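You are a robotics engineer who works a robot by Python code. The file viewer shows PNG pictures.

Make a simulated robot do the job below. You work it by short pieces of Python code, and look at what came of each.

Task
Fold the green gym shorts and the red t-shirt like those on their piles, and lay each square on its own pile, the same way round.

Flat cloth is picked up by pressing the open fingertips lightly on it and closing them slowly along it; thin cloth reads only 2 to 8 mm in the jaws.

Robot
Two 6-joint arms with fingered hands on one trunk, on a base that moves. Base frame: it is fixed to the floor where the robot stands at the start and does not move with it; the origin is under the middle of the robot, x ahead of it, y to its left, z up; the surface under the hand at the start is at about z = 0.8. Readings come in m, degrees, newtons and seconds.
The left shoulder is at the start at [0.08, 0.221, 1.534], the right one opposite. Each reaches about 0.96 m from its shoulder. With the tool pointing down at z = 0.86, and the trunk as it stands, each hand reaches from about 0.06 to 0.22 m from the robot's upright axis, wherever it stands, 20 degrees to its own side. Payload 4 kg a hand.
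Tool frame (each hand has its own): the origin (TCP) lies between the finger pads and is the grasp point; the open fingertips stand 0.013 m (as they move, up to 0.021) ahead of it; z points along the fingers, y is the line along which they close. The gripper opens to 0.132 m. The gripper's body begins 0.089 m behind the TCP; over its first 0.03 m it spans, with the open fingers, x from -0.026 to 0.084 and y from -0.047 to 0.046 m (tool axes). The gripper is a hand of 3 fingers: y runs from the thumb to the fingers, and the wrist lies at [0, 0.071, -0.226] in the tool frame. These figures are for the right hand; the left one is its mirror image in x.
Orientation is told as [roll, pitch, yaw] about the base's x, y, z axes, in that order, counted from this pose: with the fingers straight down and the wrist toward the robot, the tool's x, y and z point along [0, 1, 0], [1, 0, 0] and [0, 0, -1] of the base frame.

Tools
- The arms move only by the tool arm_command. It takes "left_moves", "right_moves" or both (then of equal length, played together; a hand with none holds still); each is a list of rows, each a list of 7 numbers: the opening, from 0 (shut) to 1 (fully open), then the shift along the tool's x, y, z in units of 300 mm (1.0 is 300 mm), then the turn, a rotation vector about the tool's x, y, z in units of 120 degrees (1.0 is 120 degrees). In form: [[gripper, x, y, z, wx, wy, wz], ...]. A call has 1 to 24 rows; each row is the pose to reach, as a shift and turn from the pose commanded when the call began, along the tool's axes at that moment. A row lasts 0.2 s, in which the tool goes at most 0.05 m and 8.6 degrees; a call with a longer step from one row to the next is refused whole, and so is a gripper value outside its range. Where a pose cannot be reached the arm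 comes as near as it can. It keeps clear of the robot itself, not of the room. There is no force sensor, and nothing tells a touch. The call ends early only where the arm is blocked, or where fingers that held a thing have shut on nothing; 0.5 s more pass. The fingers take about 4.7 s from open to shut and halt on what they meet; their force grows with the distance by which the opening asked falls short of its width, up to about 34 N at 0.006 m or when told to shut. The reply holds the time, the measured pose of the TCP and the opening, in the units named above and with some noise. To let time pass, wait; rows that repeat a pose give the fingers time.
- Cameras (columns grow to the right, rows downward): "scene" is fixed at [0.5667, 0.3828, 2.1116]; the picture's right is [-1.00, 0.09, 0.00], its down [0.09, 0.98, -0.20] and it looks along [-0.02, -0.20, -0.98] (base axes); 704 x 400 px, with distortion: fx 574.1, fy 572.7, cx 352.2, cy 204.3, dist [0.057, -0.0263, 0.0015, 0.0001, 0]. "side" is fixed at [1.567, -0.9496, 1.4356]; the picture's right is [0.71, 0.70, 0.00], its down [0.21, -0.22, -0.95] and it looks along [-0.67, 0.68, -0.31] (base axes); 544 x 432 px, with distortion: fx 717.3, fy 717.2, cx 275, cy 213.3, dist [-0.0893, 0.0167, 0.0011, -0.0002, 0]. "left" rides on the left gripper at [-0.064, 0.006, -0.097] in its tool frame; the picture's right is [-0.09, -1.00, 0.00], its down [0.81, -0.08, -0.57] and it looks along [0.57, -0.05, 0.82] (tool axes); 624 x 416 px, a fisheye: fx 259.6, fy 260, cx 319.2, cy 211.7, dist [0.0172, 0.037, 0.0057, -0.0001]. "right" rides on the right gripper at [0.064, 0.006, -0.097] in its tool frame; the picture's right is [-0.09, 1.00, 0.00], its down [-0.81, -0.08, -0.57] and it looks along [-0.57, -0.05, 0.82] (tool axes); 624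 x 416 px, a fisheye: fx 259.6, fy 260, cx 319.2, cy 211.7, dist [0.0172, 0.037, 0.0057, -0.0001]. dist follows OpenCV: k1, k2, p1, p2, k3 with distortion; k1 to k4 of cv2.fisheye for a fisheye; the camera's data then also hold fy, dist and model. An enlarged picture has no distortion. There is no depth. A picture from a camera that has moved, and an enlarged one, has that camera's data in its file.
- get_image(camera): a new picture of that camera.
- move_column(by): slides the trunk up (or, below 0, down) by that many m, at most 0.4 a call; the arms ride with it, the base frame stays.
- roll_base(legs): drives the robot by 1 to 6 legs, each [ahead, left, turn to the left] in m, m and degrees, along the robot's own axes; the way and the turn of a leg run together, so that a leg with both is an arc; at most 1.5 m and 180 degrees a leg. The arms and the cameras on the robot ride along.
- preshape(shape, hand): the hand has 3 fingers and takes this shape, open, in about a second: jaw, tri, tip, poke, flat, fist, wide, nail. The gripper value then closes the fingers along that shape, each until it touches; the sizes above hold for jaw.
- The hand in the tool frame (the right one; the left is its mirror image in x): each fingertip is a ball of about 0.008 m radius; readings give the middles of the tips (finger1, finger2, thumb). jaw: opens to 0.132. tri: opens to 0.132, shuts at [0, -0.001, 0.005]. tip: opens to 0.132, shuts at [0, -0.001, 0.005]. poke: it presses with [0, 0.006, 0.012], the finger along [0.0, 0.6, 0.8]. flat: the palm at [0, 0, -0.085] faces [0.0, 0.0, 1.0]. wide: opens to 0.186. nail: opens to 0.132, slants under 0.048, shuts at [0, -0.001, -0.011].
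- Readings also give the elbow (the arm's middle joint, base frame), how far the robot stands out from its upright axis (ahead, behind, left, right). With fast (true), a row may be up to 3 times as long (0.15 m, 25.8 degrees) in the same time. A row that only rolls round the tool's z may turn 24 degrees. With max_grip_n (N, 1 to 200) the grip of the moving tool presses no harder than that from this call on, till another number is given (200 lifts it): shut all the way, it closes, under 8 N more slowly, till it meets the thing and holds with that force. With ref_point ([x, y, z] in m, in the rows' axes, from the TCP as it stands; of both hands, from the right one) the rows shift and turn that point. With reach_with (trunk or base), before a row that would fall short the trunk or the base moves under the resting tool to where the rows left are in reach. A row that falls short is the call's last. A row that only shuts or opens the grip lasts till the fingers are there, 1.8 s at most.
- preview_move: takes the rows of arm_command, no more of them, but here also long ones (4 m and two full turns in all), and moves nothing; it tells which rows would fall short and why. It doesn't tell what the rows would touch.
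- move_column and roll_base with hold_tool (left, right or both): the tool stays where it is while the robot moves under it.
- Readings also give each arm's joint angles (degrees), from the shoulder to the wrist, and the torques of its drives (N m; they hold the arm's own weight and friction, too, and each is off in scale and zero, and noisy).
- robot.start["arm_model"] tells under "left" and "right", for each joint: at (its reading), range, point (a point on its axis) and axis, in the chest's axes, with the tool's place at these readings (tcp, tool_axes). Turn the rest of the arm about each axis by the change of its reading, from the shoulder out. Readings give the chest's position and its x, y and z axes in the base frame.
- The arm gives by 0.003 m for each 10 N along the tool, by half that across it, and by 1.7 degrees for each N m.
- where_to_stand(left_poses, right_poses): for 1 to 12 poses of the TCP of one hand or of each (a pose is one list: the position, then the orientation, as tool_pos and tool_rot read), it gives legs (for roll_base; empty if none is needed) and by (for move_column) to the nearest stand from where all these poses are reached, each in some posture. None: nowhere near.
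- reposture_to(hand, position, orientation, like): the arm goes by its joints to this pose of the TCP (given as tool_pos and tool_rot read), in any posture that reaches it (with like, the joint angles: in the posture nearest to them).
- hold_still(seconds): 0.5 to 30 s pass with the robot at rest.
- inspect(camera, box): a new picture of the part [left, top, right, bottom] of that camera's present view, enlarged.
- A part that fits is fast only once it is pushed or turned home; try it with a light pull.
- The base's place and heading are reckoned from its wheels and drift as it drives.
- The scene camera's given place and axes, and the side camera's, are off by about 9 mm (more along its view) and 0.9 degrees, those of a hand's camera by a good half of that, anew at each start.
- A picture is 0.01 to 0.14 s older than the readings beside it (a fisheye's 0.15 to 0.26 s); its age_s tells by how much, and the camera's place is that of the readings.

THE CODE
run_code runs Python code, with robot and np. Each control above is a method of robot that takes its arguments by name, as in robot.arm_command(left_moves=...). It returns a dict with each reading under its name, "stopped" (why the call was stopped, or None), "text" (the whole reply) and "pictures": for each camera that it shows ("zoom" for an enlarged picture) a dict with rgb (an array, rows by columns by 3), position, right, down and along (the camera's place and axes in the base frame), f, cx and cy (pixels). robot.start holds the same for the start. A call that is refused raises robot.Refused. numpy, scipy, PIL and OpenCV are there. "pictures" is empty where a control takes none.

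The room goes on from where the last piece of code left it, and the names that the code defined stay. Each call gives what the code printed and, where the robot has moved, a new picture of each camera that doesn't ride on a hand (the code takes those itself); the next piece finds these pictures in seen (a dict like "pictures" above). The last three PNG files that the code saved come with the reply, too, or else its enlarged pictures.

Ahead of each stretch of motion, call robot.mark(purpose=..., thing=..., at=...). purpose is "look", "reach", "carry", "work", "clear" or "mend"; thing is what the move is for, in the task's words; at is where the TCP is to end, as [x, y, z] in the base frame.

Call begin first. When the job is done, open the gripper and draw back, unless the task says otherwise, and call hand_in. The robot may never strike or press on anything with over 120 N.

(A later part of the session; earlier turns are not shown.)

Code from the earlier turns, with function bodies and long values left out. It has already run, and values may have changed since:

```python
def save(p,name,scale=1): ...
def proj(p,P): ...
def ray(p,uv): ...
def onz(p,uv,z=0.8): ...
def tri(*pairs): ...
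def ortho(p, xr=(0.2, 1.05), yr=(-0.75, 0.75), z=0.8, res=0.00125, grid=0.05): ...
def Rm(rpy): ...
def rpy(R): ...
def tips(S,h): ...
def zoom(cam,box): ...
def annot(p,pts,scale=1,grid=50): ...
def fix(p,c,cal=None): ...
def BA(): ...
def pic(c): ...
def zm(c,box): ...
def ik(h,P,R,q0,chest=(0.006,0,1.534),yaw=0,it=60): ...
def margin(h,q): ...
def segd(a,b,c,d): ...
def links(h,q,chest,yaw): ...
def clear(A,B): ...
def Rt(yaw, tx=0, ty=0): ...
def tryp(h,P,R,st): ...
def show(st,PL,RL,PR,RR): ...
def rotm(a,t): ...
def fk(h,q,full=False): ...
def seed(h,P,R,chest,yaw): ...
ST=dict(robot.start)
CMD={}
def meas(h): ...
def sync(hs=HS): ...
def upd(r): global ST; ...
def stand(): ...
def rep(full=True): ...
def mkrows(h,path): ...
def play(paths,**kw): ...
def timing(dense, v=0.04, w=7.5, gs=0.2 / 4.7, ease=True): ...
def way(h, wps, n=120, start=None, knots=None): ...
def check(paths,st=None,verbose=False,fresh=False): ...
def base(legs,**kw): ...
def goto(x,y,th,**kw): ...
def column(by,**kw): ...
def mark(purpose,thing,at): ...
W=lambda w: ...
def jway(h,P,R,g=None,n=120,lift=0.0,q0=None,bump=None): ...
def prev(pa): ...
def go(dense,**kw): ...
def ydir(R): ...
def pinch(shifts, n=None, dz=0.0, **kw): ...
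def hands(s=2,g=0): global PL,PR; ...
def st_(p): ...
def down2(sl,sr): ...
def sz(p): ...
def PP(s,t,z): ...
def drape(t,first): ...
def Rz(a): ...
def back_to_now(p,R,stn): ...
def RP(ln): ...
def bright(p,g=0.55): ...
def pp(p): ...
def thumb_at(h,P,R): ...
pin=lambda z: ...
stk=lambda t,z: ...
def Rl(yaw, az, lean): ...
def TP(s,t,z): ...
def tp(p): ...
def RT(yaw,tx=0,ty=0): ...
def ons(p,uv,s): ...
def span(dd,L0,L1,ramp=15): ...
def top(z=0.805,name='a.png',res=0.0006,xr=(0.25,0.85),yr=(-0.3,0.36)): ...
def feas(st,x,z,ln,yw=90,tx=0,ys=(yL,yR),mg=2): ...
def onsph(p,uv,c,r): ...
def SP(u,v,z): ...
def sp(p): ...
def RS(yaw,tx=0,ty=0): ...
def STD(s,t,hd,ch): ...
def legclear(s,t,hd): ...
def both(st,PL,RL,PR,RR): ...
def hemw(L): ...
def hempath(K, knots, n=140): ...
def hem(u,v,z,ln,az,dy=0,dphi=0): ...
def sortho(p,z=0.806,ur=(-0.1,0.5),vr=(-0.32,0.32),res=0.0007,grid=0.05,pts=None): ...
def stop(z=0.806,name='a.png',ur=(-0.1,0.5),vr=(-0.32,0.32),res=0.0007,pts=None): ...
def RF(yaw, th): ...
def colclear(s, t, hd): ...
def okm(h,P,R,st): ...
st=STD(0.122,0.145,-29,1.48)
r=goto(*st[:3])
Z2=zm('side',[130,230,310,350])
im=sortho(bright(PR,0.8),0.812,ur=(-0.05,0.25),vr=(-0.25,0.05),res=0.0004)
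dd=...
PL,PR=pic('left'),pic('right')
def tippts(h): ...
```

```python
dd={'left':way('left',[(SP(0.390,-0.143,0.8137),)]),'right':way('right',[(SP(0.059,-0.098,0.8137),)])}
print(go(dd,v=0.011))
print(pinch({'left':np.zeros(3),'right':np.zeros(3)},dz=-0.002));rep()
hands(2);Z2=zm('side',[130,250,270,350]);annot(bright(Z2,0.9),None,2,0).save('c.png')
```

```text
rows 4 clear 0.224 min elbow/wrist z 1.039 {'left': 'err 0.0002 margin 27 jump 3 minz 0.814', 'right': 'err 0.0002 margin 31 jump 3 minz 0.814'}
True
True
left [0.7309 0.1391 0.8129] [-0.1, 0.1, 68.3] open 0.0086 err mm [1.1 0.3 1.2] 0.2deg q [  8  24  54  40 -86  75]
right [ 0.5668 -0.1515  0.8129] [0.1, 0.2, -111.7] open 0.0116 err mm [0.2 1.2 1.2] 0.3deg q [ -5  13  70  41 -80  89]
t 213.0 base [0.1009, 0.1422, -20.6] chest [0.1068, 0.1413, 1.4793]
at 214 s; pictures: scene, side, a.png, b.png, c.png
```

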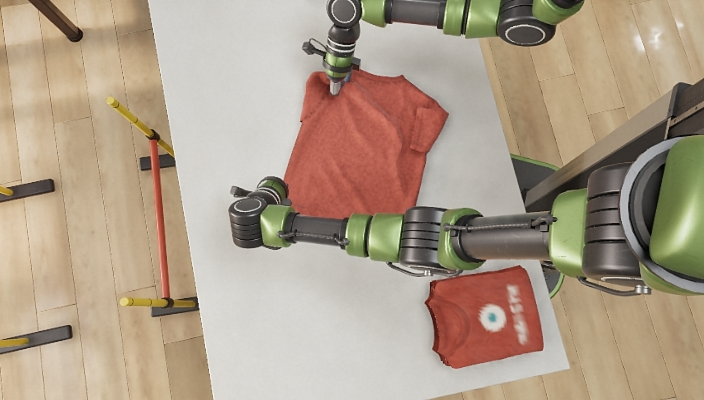

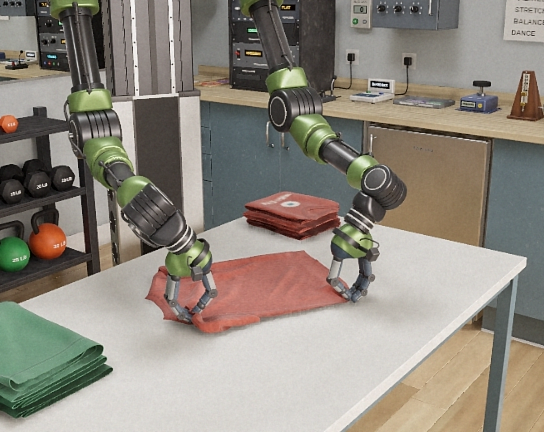

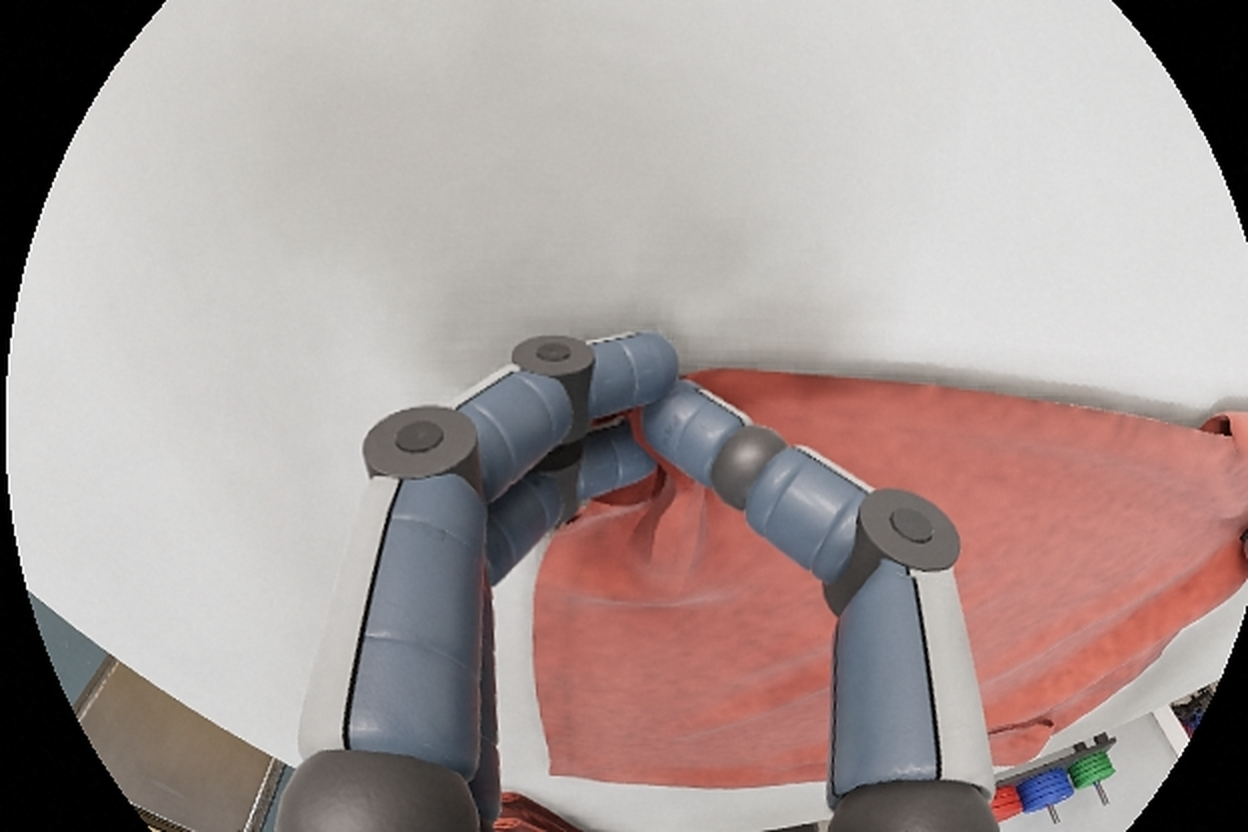

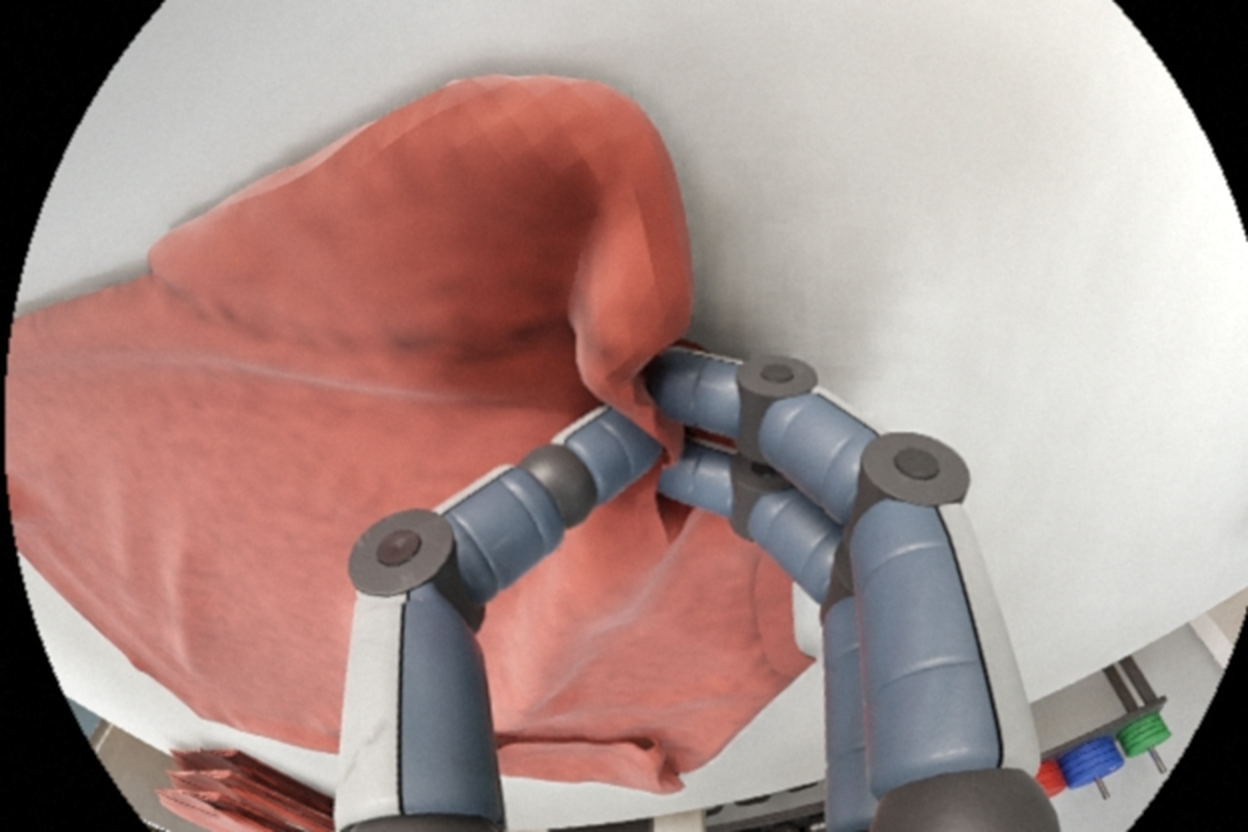

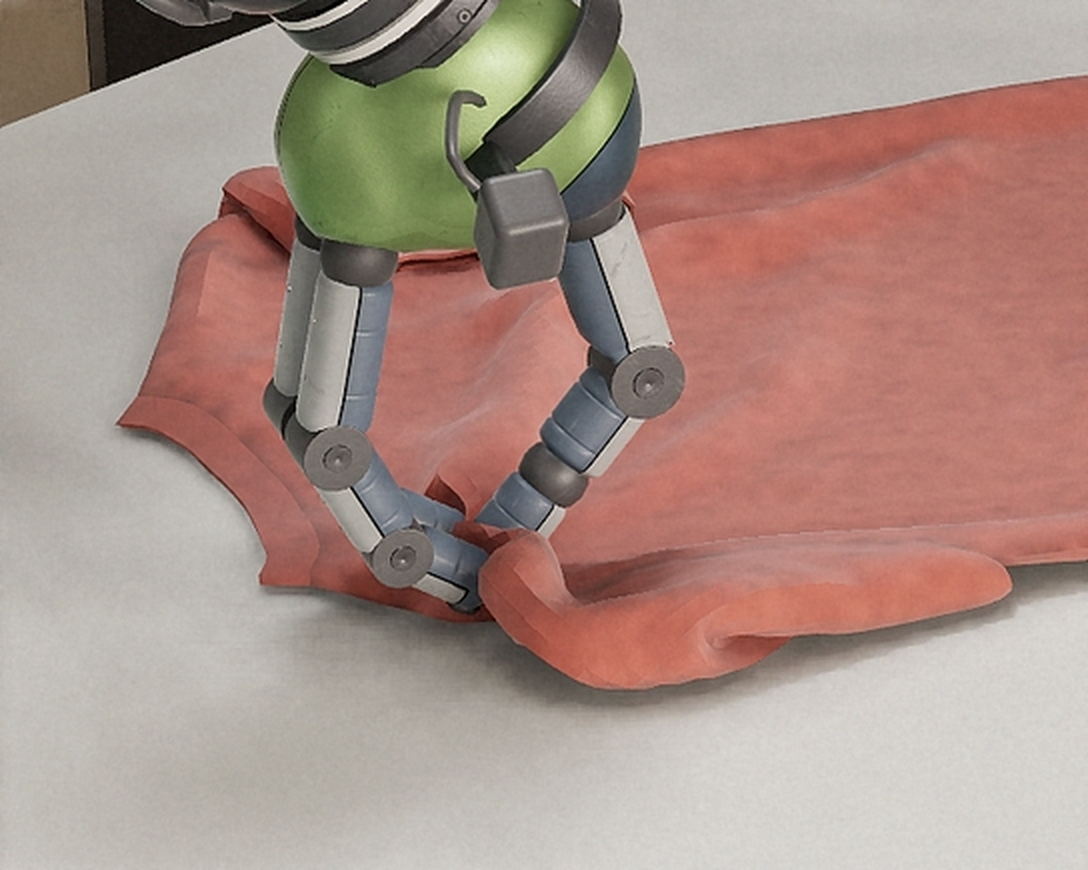

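```python
mark('work','red t-shirt',SP(0.068,-0.065,0.895))
dd={'left':way('left',[(SP(0.389,-0.138,0.835),RF(0,-12)),(SP(0.388,-0.118,0.855),RF(0,-28))]),
    'right':way('right',[(SP(0.061,-0.092,0.855),RF(-180,-22)),(SP(0.066,-0.065,0.895),RF(-180,-48))])}
print(go(dd,v=0.015,w=6));rep()
PR=pic('right');annot(PR,None,2,0).save('b.png');Z2=zm('side',[130,230,290,350]);annot(bright(Z2,0.9),None,2,0).save('c.png')
```

```text
rows 10 clear 0.223 min elbow/wrist z 1.040 {'left': 'err 0.0001 margin 30 jump 5 minz 0.815', 'right': 'err 0.0000 margin 36 jump 7 minz 0.817'}
True
left [0.7067 0.1463 0.8545] [-28.0, -0.1, 68.6] open 0.008 err mm [ 0.9  0.2 -0.5] 0.1deg q [ 10   0  87  46 -75  61]
right [ 0.5389 -0.1325  0.8961] [47.9, -0.1, -111.6] open 0.0108 err mm [0.4 1.6 1.1] 0.2deg q [-11 -18 104  48 -43  61]
t 217.1 base [0.1009, 0.1422, -20.6] chest [0.1059, 0.1416, 1.4793]
at 217 s; pictures: scene, side, b.png, c.png
```

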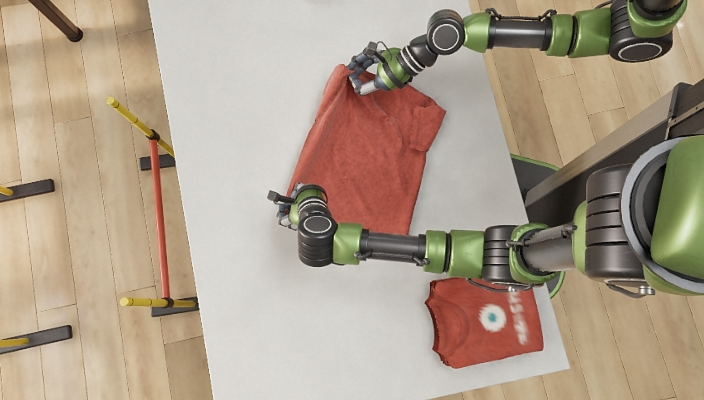

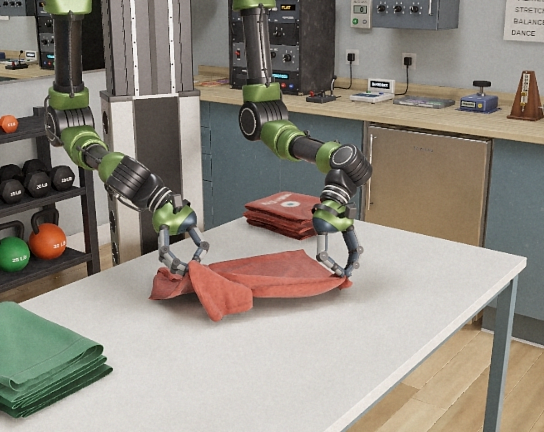

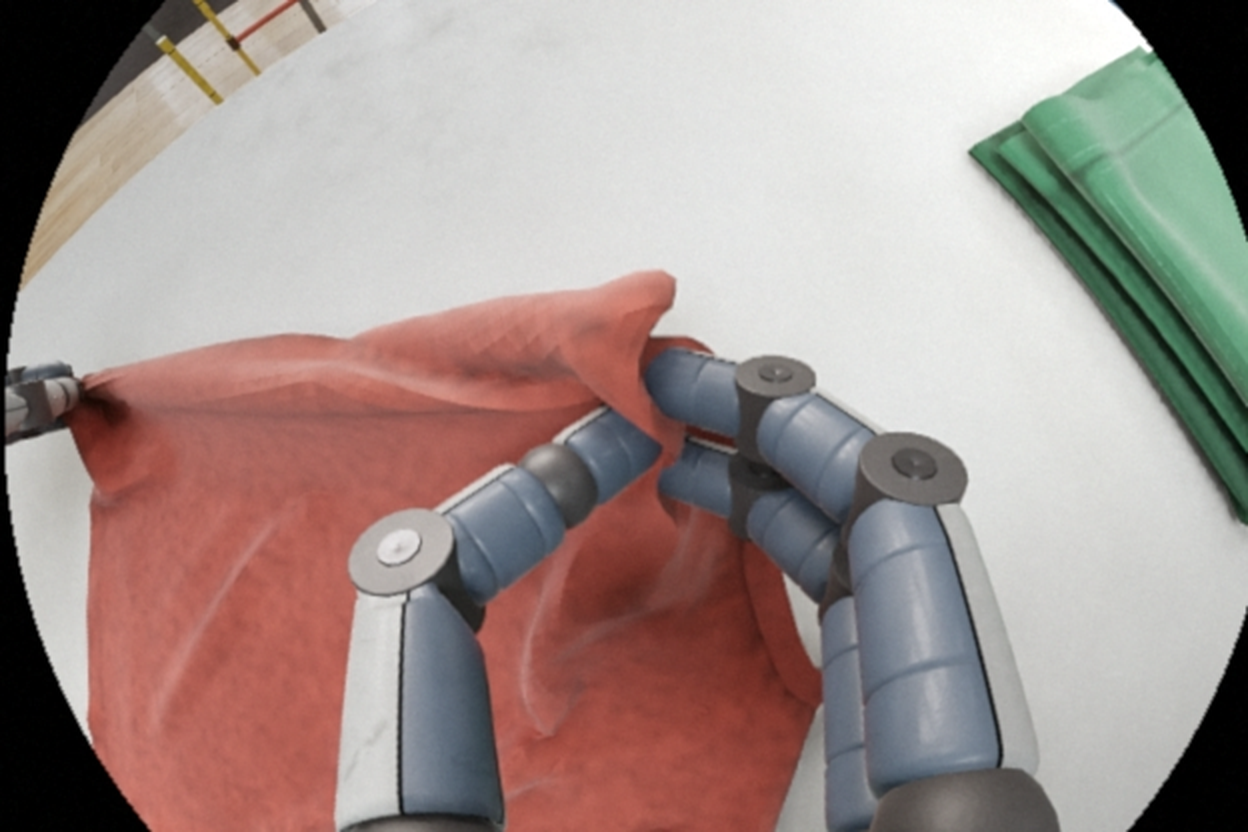

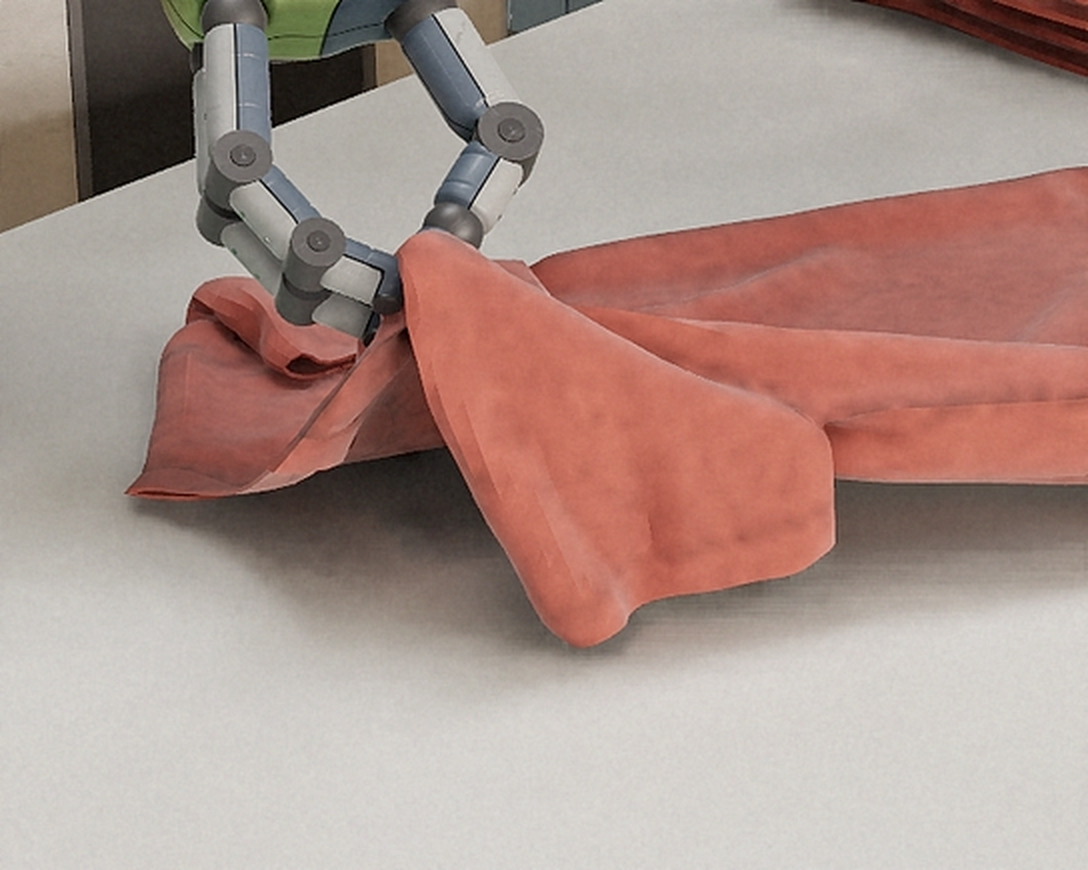

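```python
Z2=zm('side',[180,260,270,332]);annot(bright(Z2,0.8),None,2,50).save('a.png')
Z1=zm('scene',[290,30,410,130]);annot(bright(Z1,0.9),None,2,50).save('b.png')
PL=pic('left');annot(PL,None,2,50).save('c.png')
```

```text
at 217 s; pictures: a.png, b.png, c.png
```

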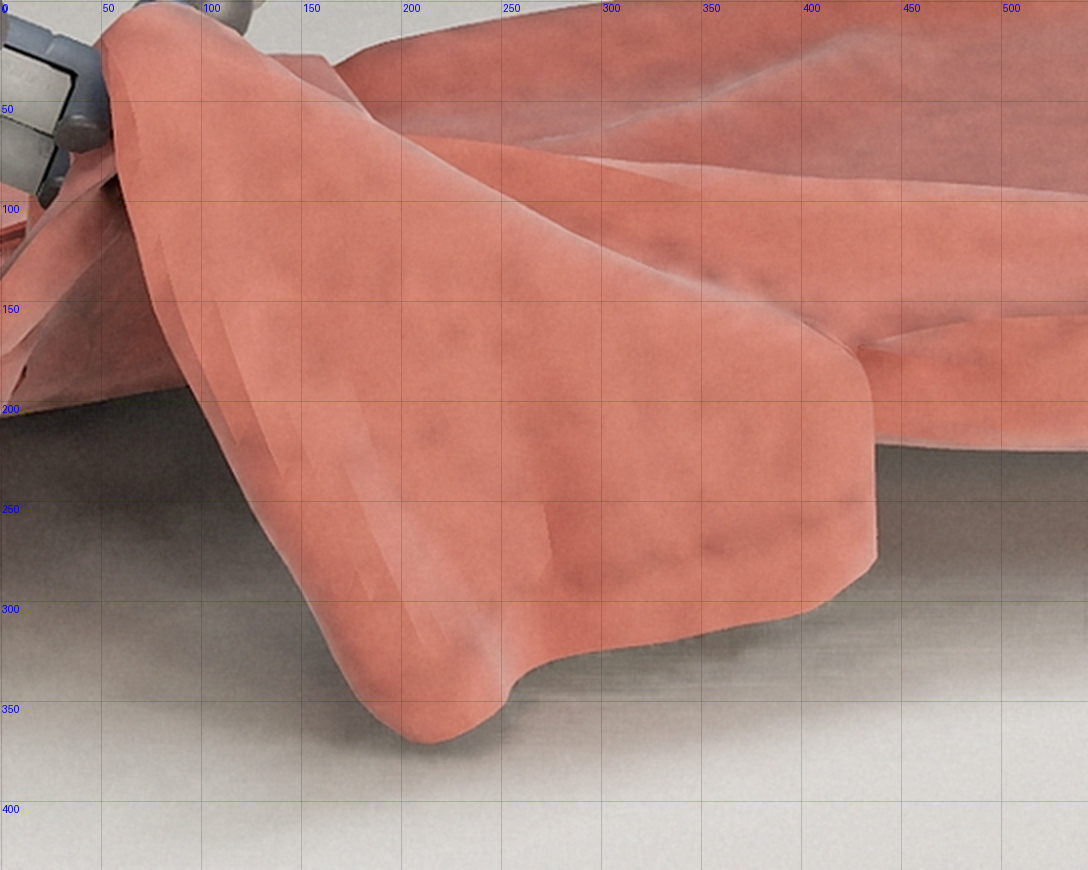

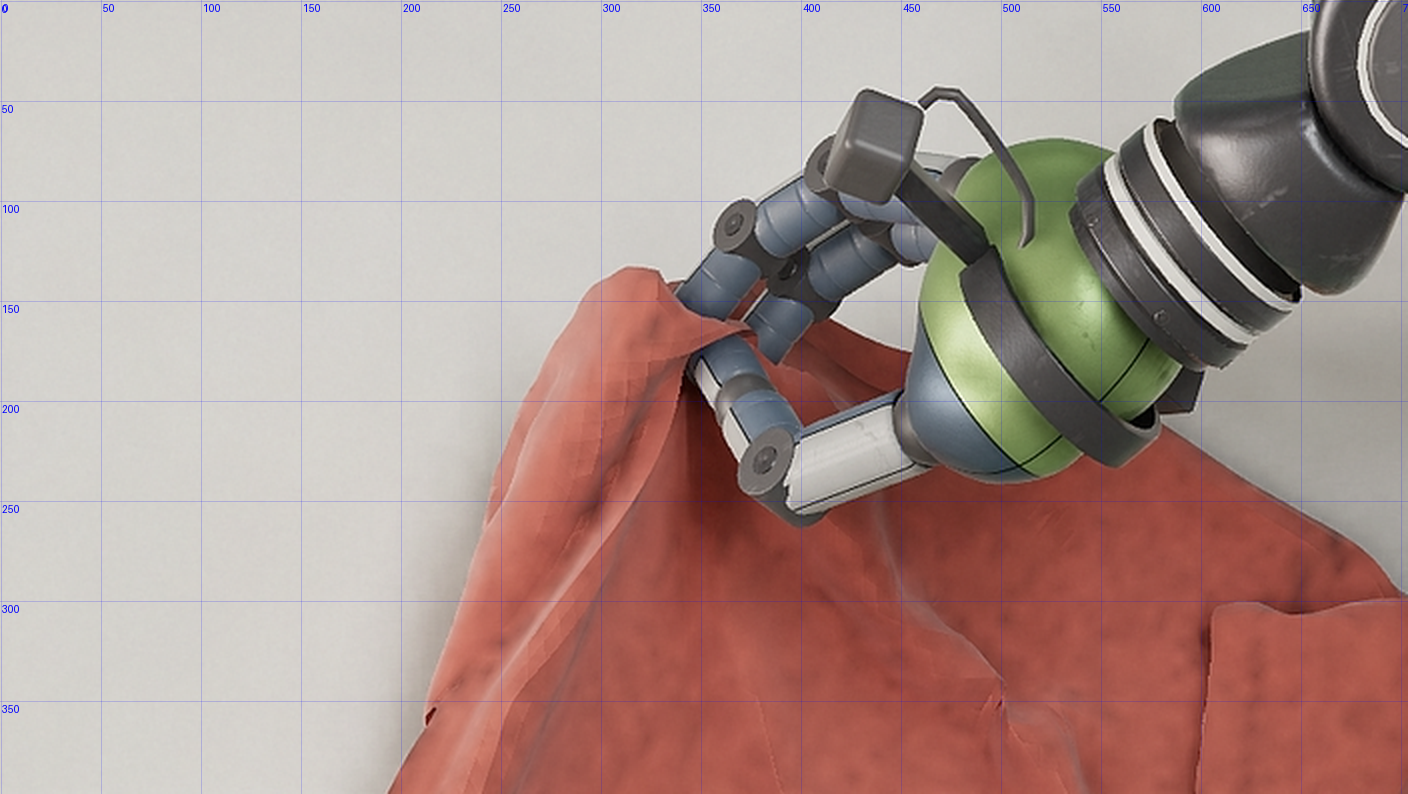

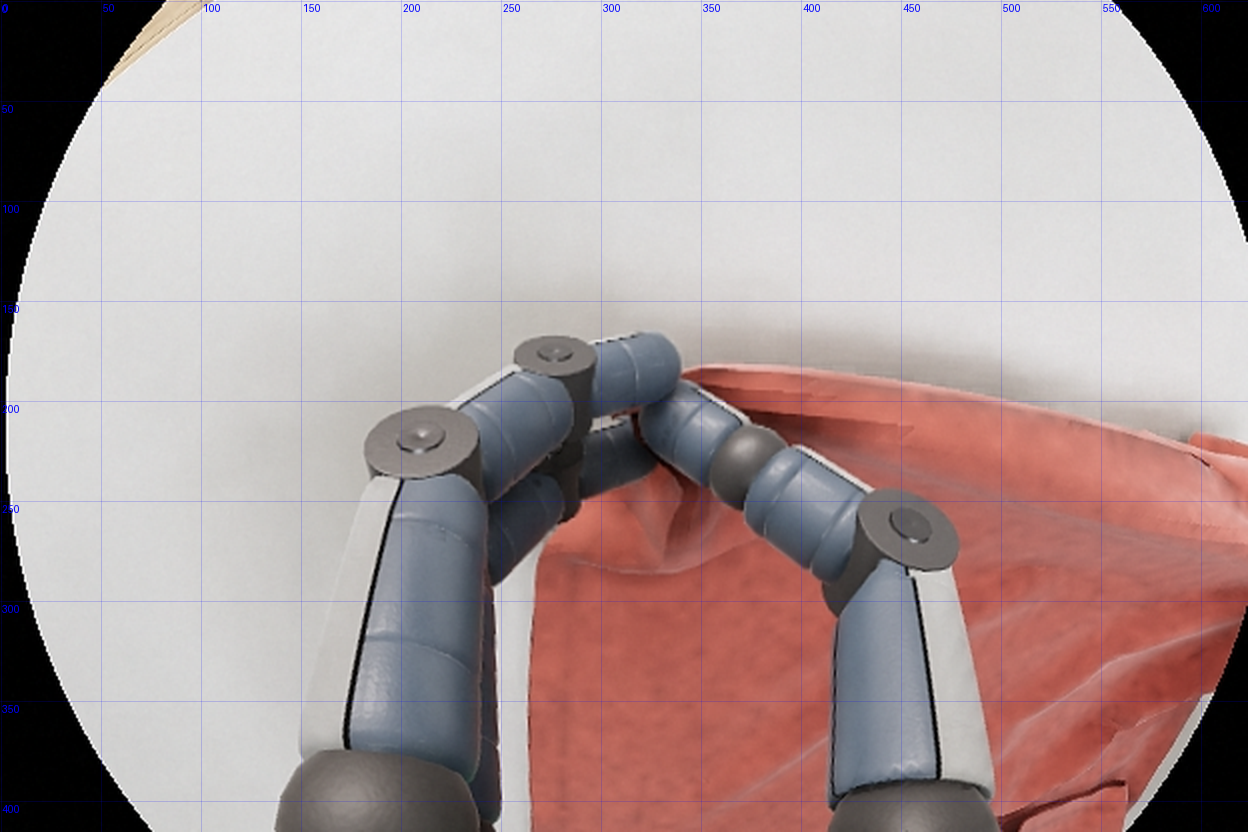

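```python
dd={'left':way('left',[(SP(0.387,-0.112,0.866),RF(0,-32)),(SP(0.387,-0.10,0.862),RF(0,-36))]),
    'right':way('right',[(SP(0.071,-0.06,0.928),RF(-180,-56)),(SP(0.071,-0.025,0.90),RF(-180,-56))])}
print(go(dd,v=0.015,w=6));rep()
Z2=zm('side',[130,230,290,350]);annot(bright(Z2,0.9),None,2,0).save('c.png');Z=stop(ur=(-0.05,0.47),vr=(-0.24,0.22),res=0.0006)
```

```text
rows 7 clear 0.218 min elbow/wrist z 1.026 {'left': 'err 0.0001 margin 40 jump 2 minz 0.857', 'right': 'err 0.0001 margin 40 jump 5 minz 0.900'}
True
left [0.6896 0.1522 0.862 ] [-35.9, 0.1, 68.5] open 0.0072 err mm [0.9 0.4 0. ] 0.1deg q [ 12  -6  93  50 -70  53]
right [ 0.5034 -0.1135  0.9006] [55.8, 0.1, -111.7] open 0.0106 err mm [0.3 1.2 0.6] 0.3deg q [-16 -26 105  57 -31  48]
t 219.1 base [0.1009, 0.1422, -20.6] chest [0.1051, 0.1417, 1.4793]
at 220 s; pictures: scene, side, c.png, a.png
```

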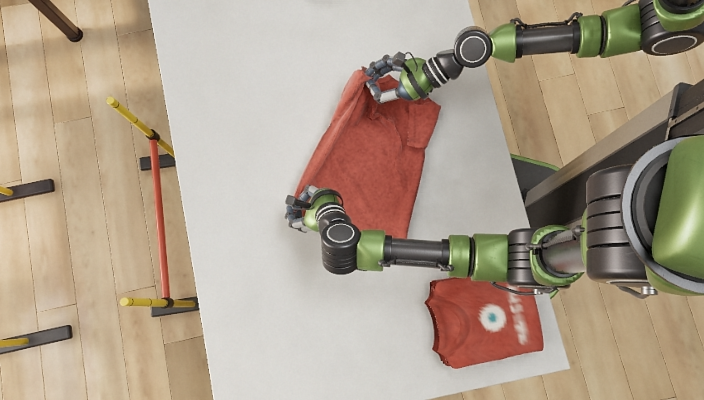

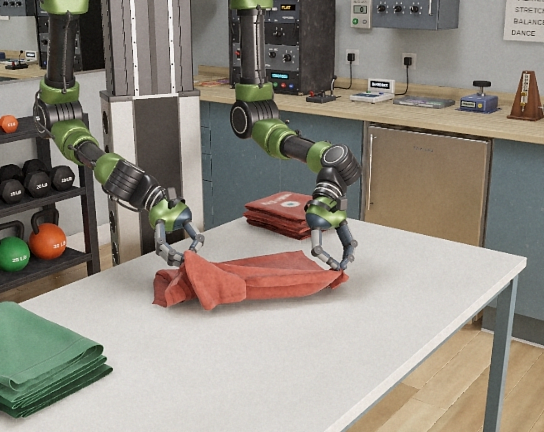

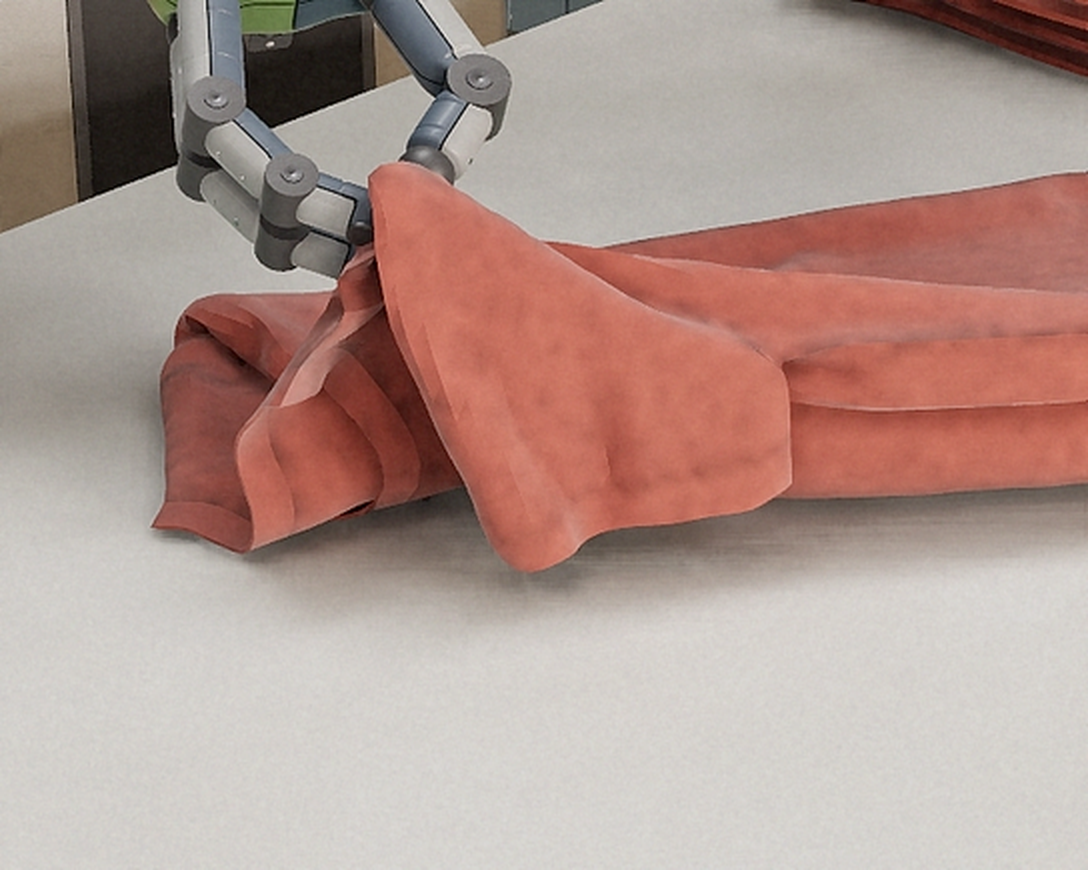

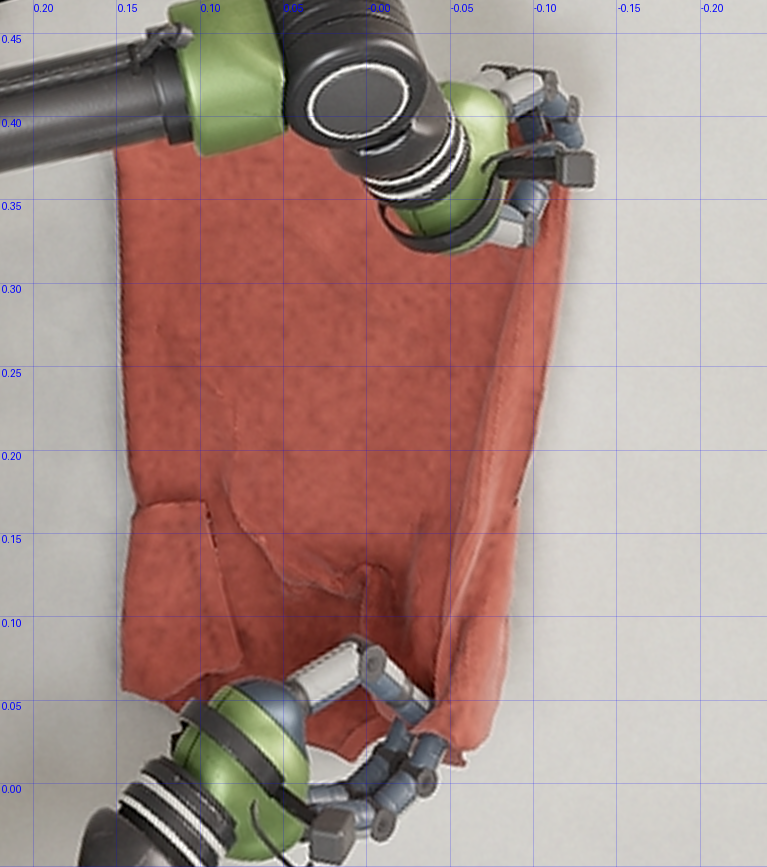

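```python
o,d=ray(Z2,(265,285));n=SP(0,1,0)-SP(0,0,0)
for v in (-0.07,-0.085): print(sp(o+d*((SP(0,v,0)-o)@n)/(d@n)))
dd={'right':way('right',[(SP(0.075,0.0,0.88),RF(-180,-56)),(SP(0.081,0.025,0.862),RF(-180,-54))]),
    'left':way('left',[(SP(0.387,-0.095,0.856),RF(0,-38)),(SP(0.387,-0.09,0.85),RF(0,-40))])}
print(np.linalg.norm(dd['left'][-1][0]-dd['right'][-1][0]),np.linalg.norm(CMD['left'][0]-CMD['right'][0]))
print(go(dd,v=0.012,w=6));rep()
Z2=zm('side',[130,230,290,350]);annot(bright(Z2,0.9),None,2,0).save('c.png');Z=stop(ur=(-0.05,0.47),vr=(-0.24,0.22),res=0.0006)
```

```text
[ 0.106 -0.07   0.802]
[ 0.101 -0.085  0.81 ]
0.3271161873096468 0.326993883734849
rows 7 clear 0.222 min elbow/wrist z 0.995 {'right': 'err 0.0002 margin 37 jump 2 minz 0.862', 'left': 'err 0.0001 margin 45 jump 1 minz 0.850'}
True
left [0.6799 0.156  0.8503] [-39.8, 0.1, 68.4] open 0.0072 err mm [0.5 0.6 0.3] 0.2deg q [ 13  -8  92  54 -67  46]
right [ 0.4609 -0.0858  0.8629] [54.0, 0.0, -111.7] open 0.0106 err mm [0.7 1.3 0.9] 0.2deg q [-24 -29 102  61 -22  46]
t 221.5 base [0.1009, 0.1422, -20.6] chest [0.1048, 0.1418, 1.4793]
at 222 s; pictures: scene, side, c.png, a.png
```

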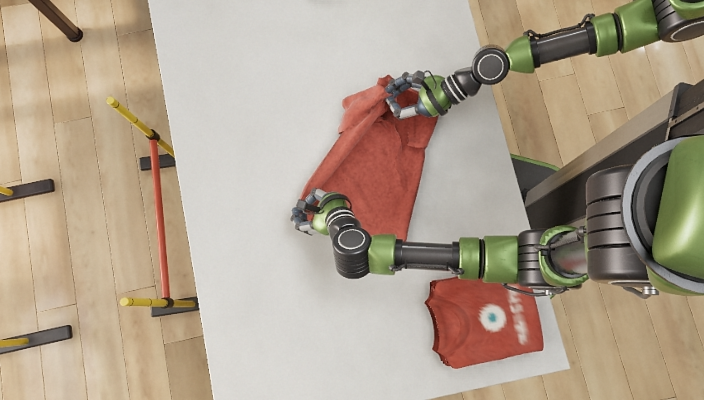

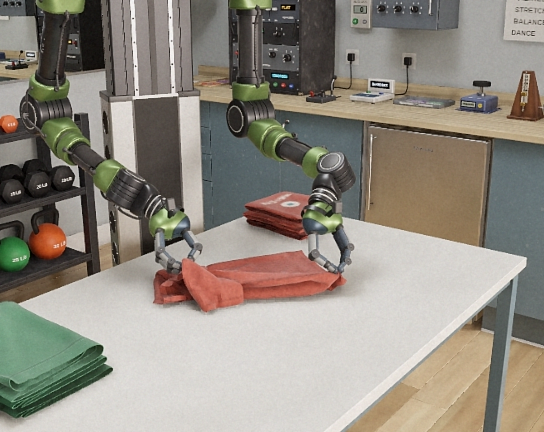

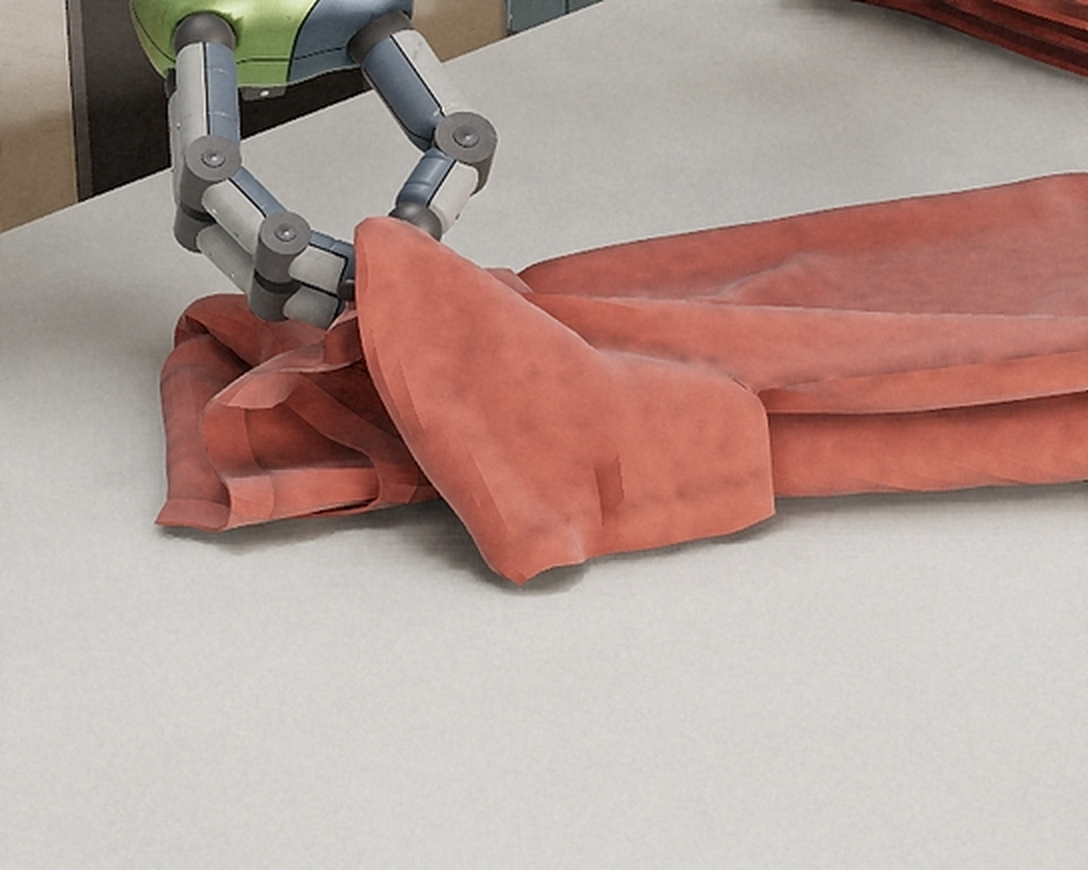

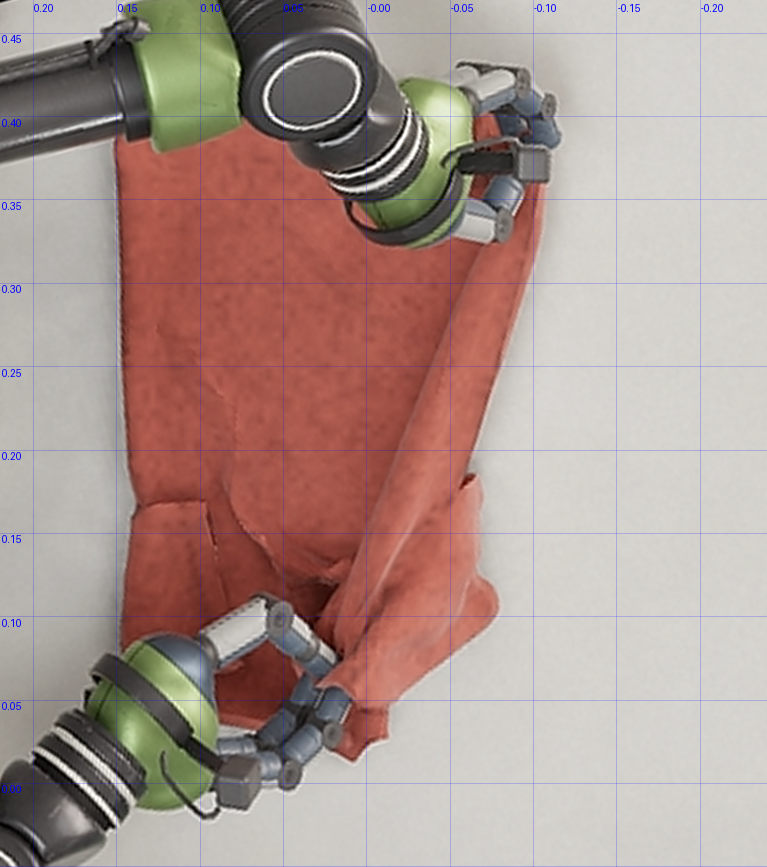

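```python
dd={'right':way('right',[(SP(0.079,0.008,0.843),RF(-180,-38)),(SP(0.072,-0.025,0.834),RF(-180,-20)),(SP(0.066,-0.06,0.829),RF(-180,-6))])}
print(go(dd,v=0.014,w=6.5));rep()
Z2=zm('side',[130,230,290,350]);annot(bright(Z2,0.9),None,2,0).save('c.png');Z=stop(ur=(-0.05,0.47),vr=(-0.24,0.22),res=0.0006)
PR=pic('right');annot(PR,None,2,0).save('b.png')
```

```text
rows 10 clear 0.208 min elbow/wrist z 1.000 {'right': 'err 0.0001 margin 36 jump 10 minz 0.829'}
True
left [0.68  0.156 0.85 ] [-39.7, 0.1, 68.4] open 0.0072 err mm [0.6 0.6 0. ] 0.3deg q [ 13  -8  92  54 -67  46]
right [ 0.5337 -0.1308  0.8296] [5.8, 0.0, -111.4] open 0.0106 err mm [-0.1  1.4  0.6] 0.2deg q [ -7   3  85  40 -79  90]
t 224.3 base [0.1009, 0.1422, -20.6] chest [0.1063, 0.1414, 1.4793]
at 225 s; pictures: scene, side, c.png, a.png, b.png
```

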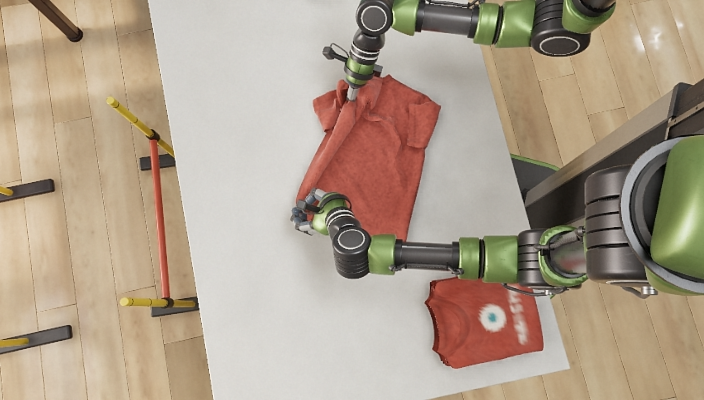

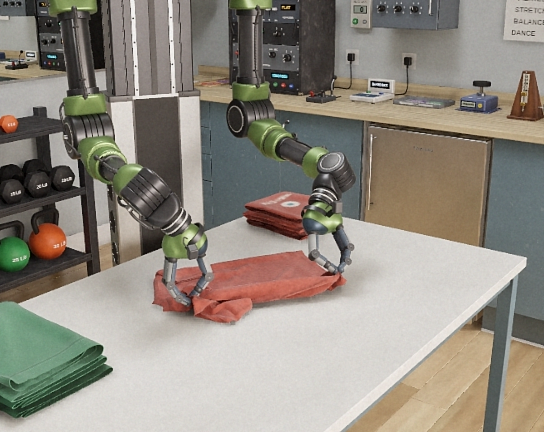

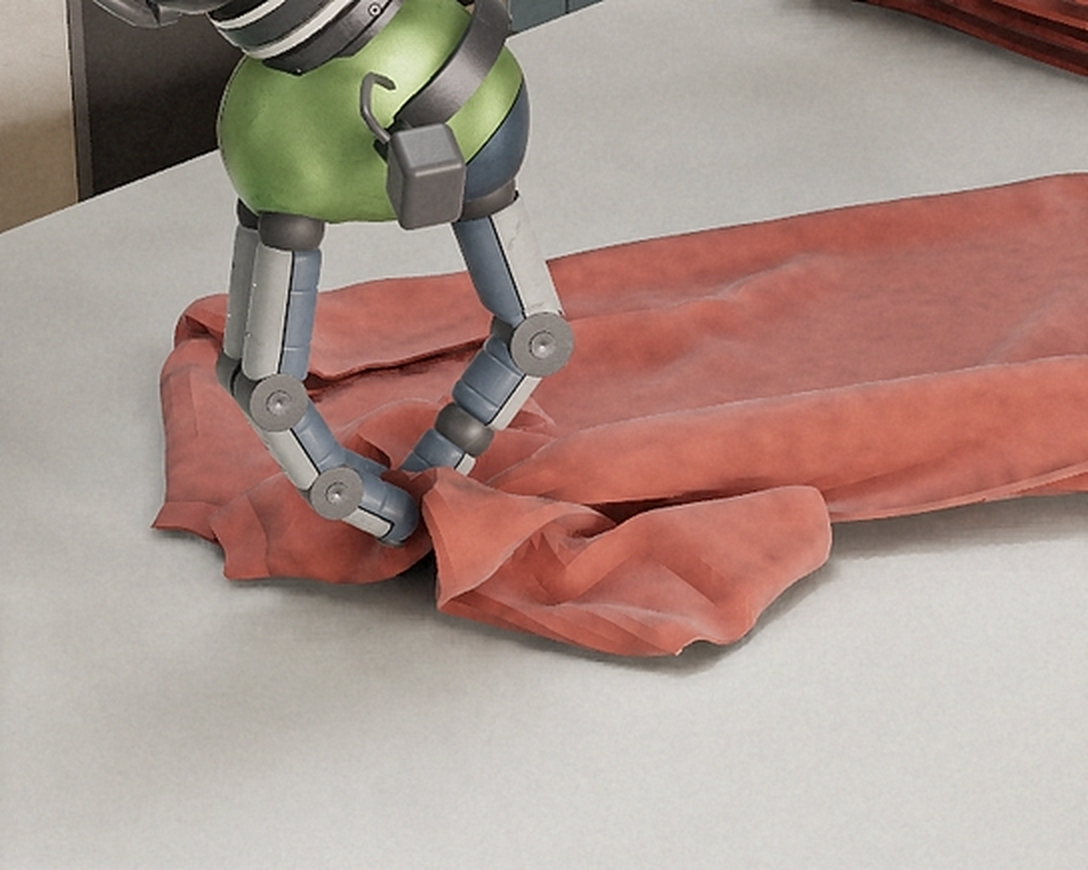

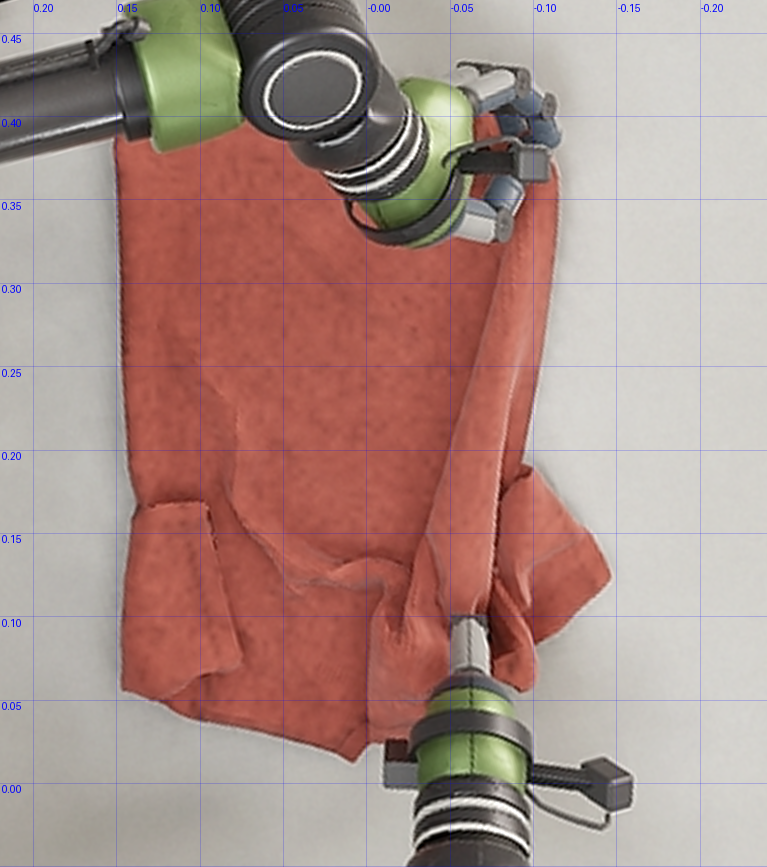

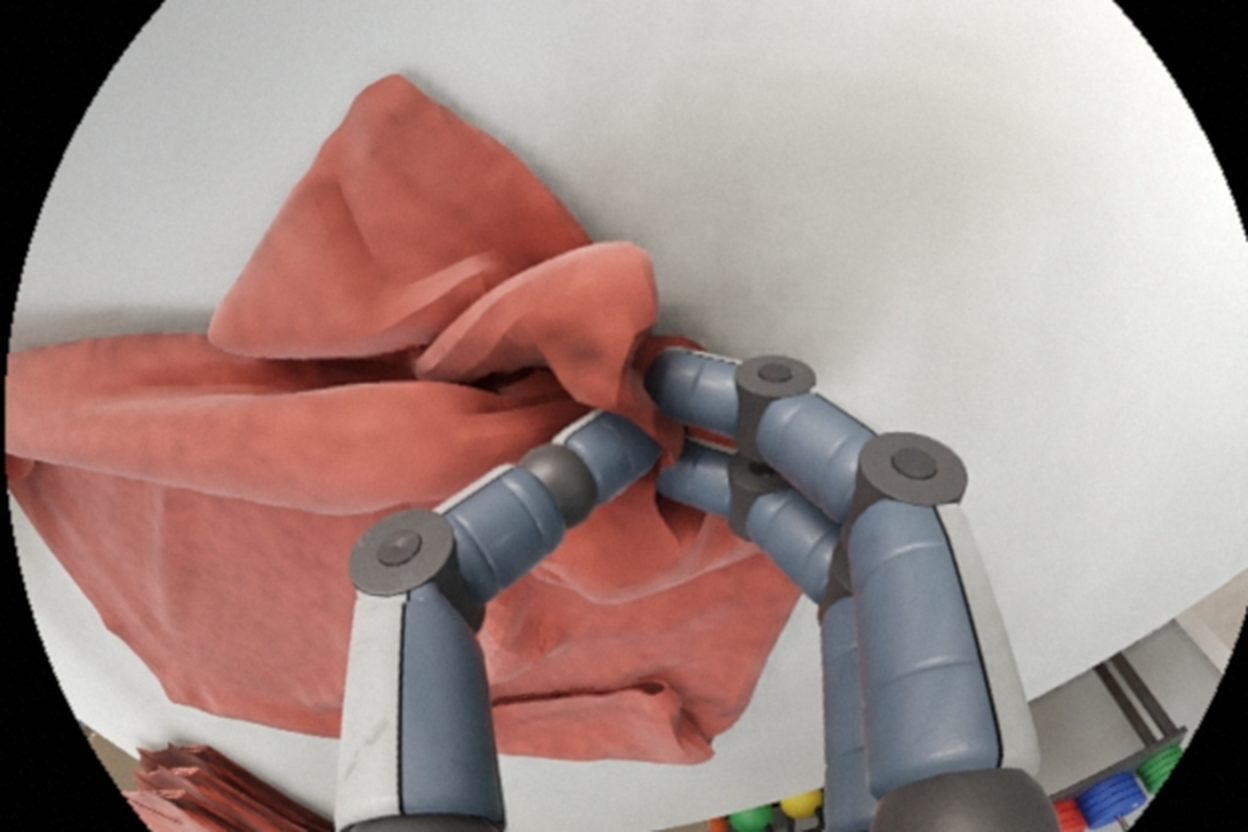

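```python
mark('reach','red t-shirt',SP(0.138,-0.115,0.814))
dd={'right':way('right',[(SP(0.066,-0.061,0.83),RF(-180,-5),W(0.036)),(SP(0.068,-0.064,0.862),RF(-178,-3),W(0.04)),(SP(0.136,-0.118,0.856),RF(-146,0),W(0.038))],knots=[0,2,3,5])}
print(go(dd,v=0.025,w=7));rep()
PR=pic('right');annot(PR,None,2,0).save('c.png');print(tippts('right'))
sortho(bright(PR,0.8),0.807,ur=(0.0,0.24),vr=(-0.22,0.02),res=0.0003,grid=0.02,pts=tippts('right')).save('b.png')
Z2=zm('side',[130,230,290,350]);annot(bright(Z2,0.9),None,2,0).save('a.png')
```

```text
rows 14 clear 0.164 min elbow/wrist z 1.026 {'right': 'err 0.0001 margin 18 jump 8 minz 0.829'}
True
left [0.68   0.1563 0.85  ] [-39.8, 0.1, 68.4] open 0.0072 err mm [0.6 0.9 0. ] 0.2deg q [ 13  -9  92  54 -67  46]
right [ 0.6137 -0.0865  0.8568] [-0.1, -0.1, -77.3] open 0.0378 err mm [0.2 1.9 0.8] 0.2deg q [-14  25  59  38 -98  71]
t 228.4 base [0.1009, 0.1422, -20.6] chest [0.107, 0.1417, 1.4793]
[array([ 0.12 , -0.143,  0.851]), array([ 0.107, -0.123,  0.851]), array([ 0.159, -0.103,  0.852])]
at 228 s; pictures: scene, side, c.png, b.png, a.png
```

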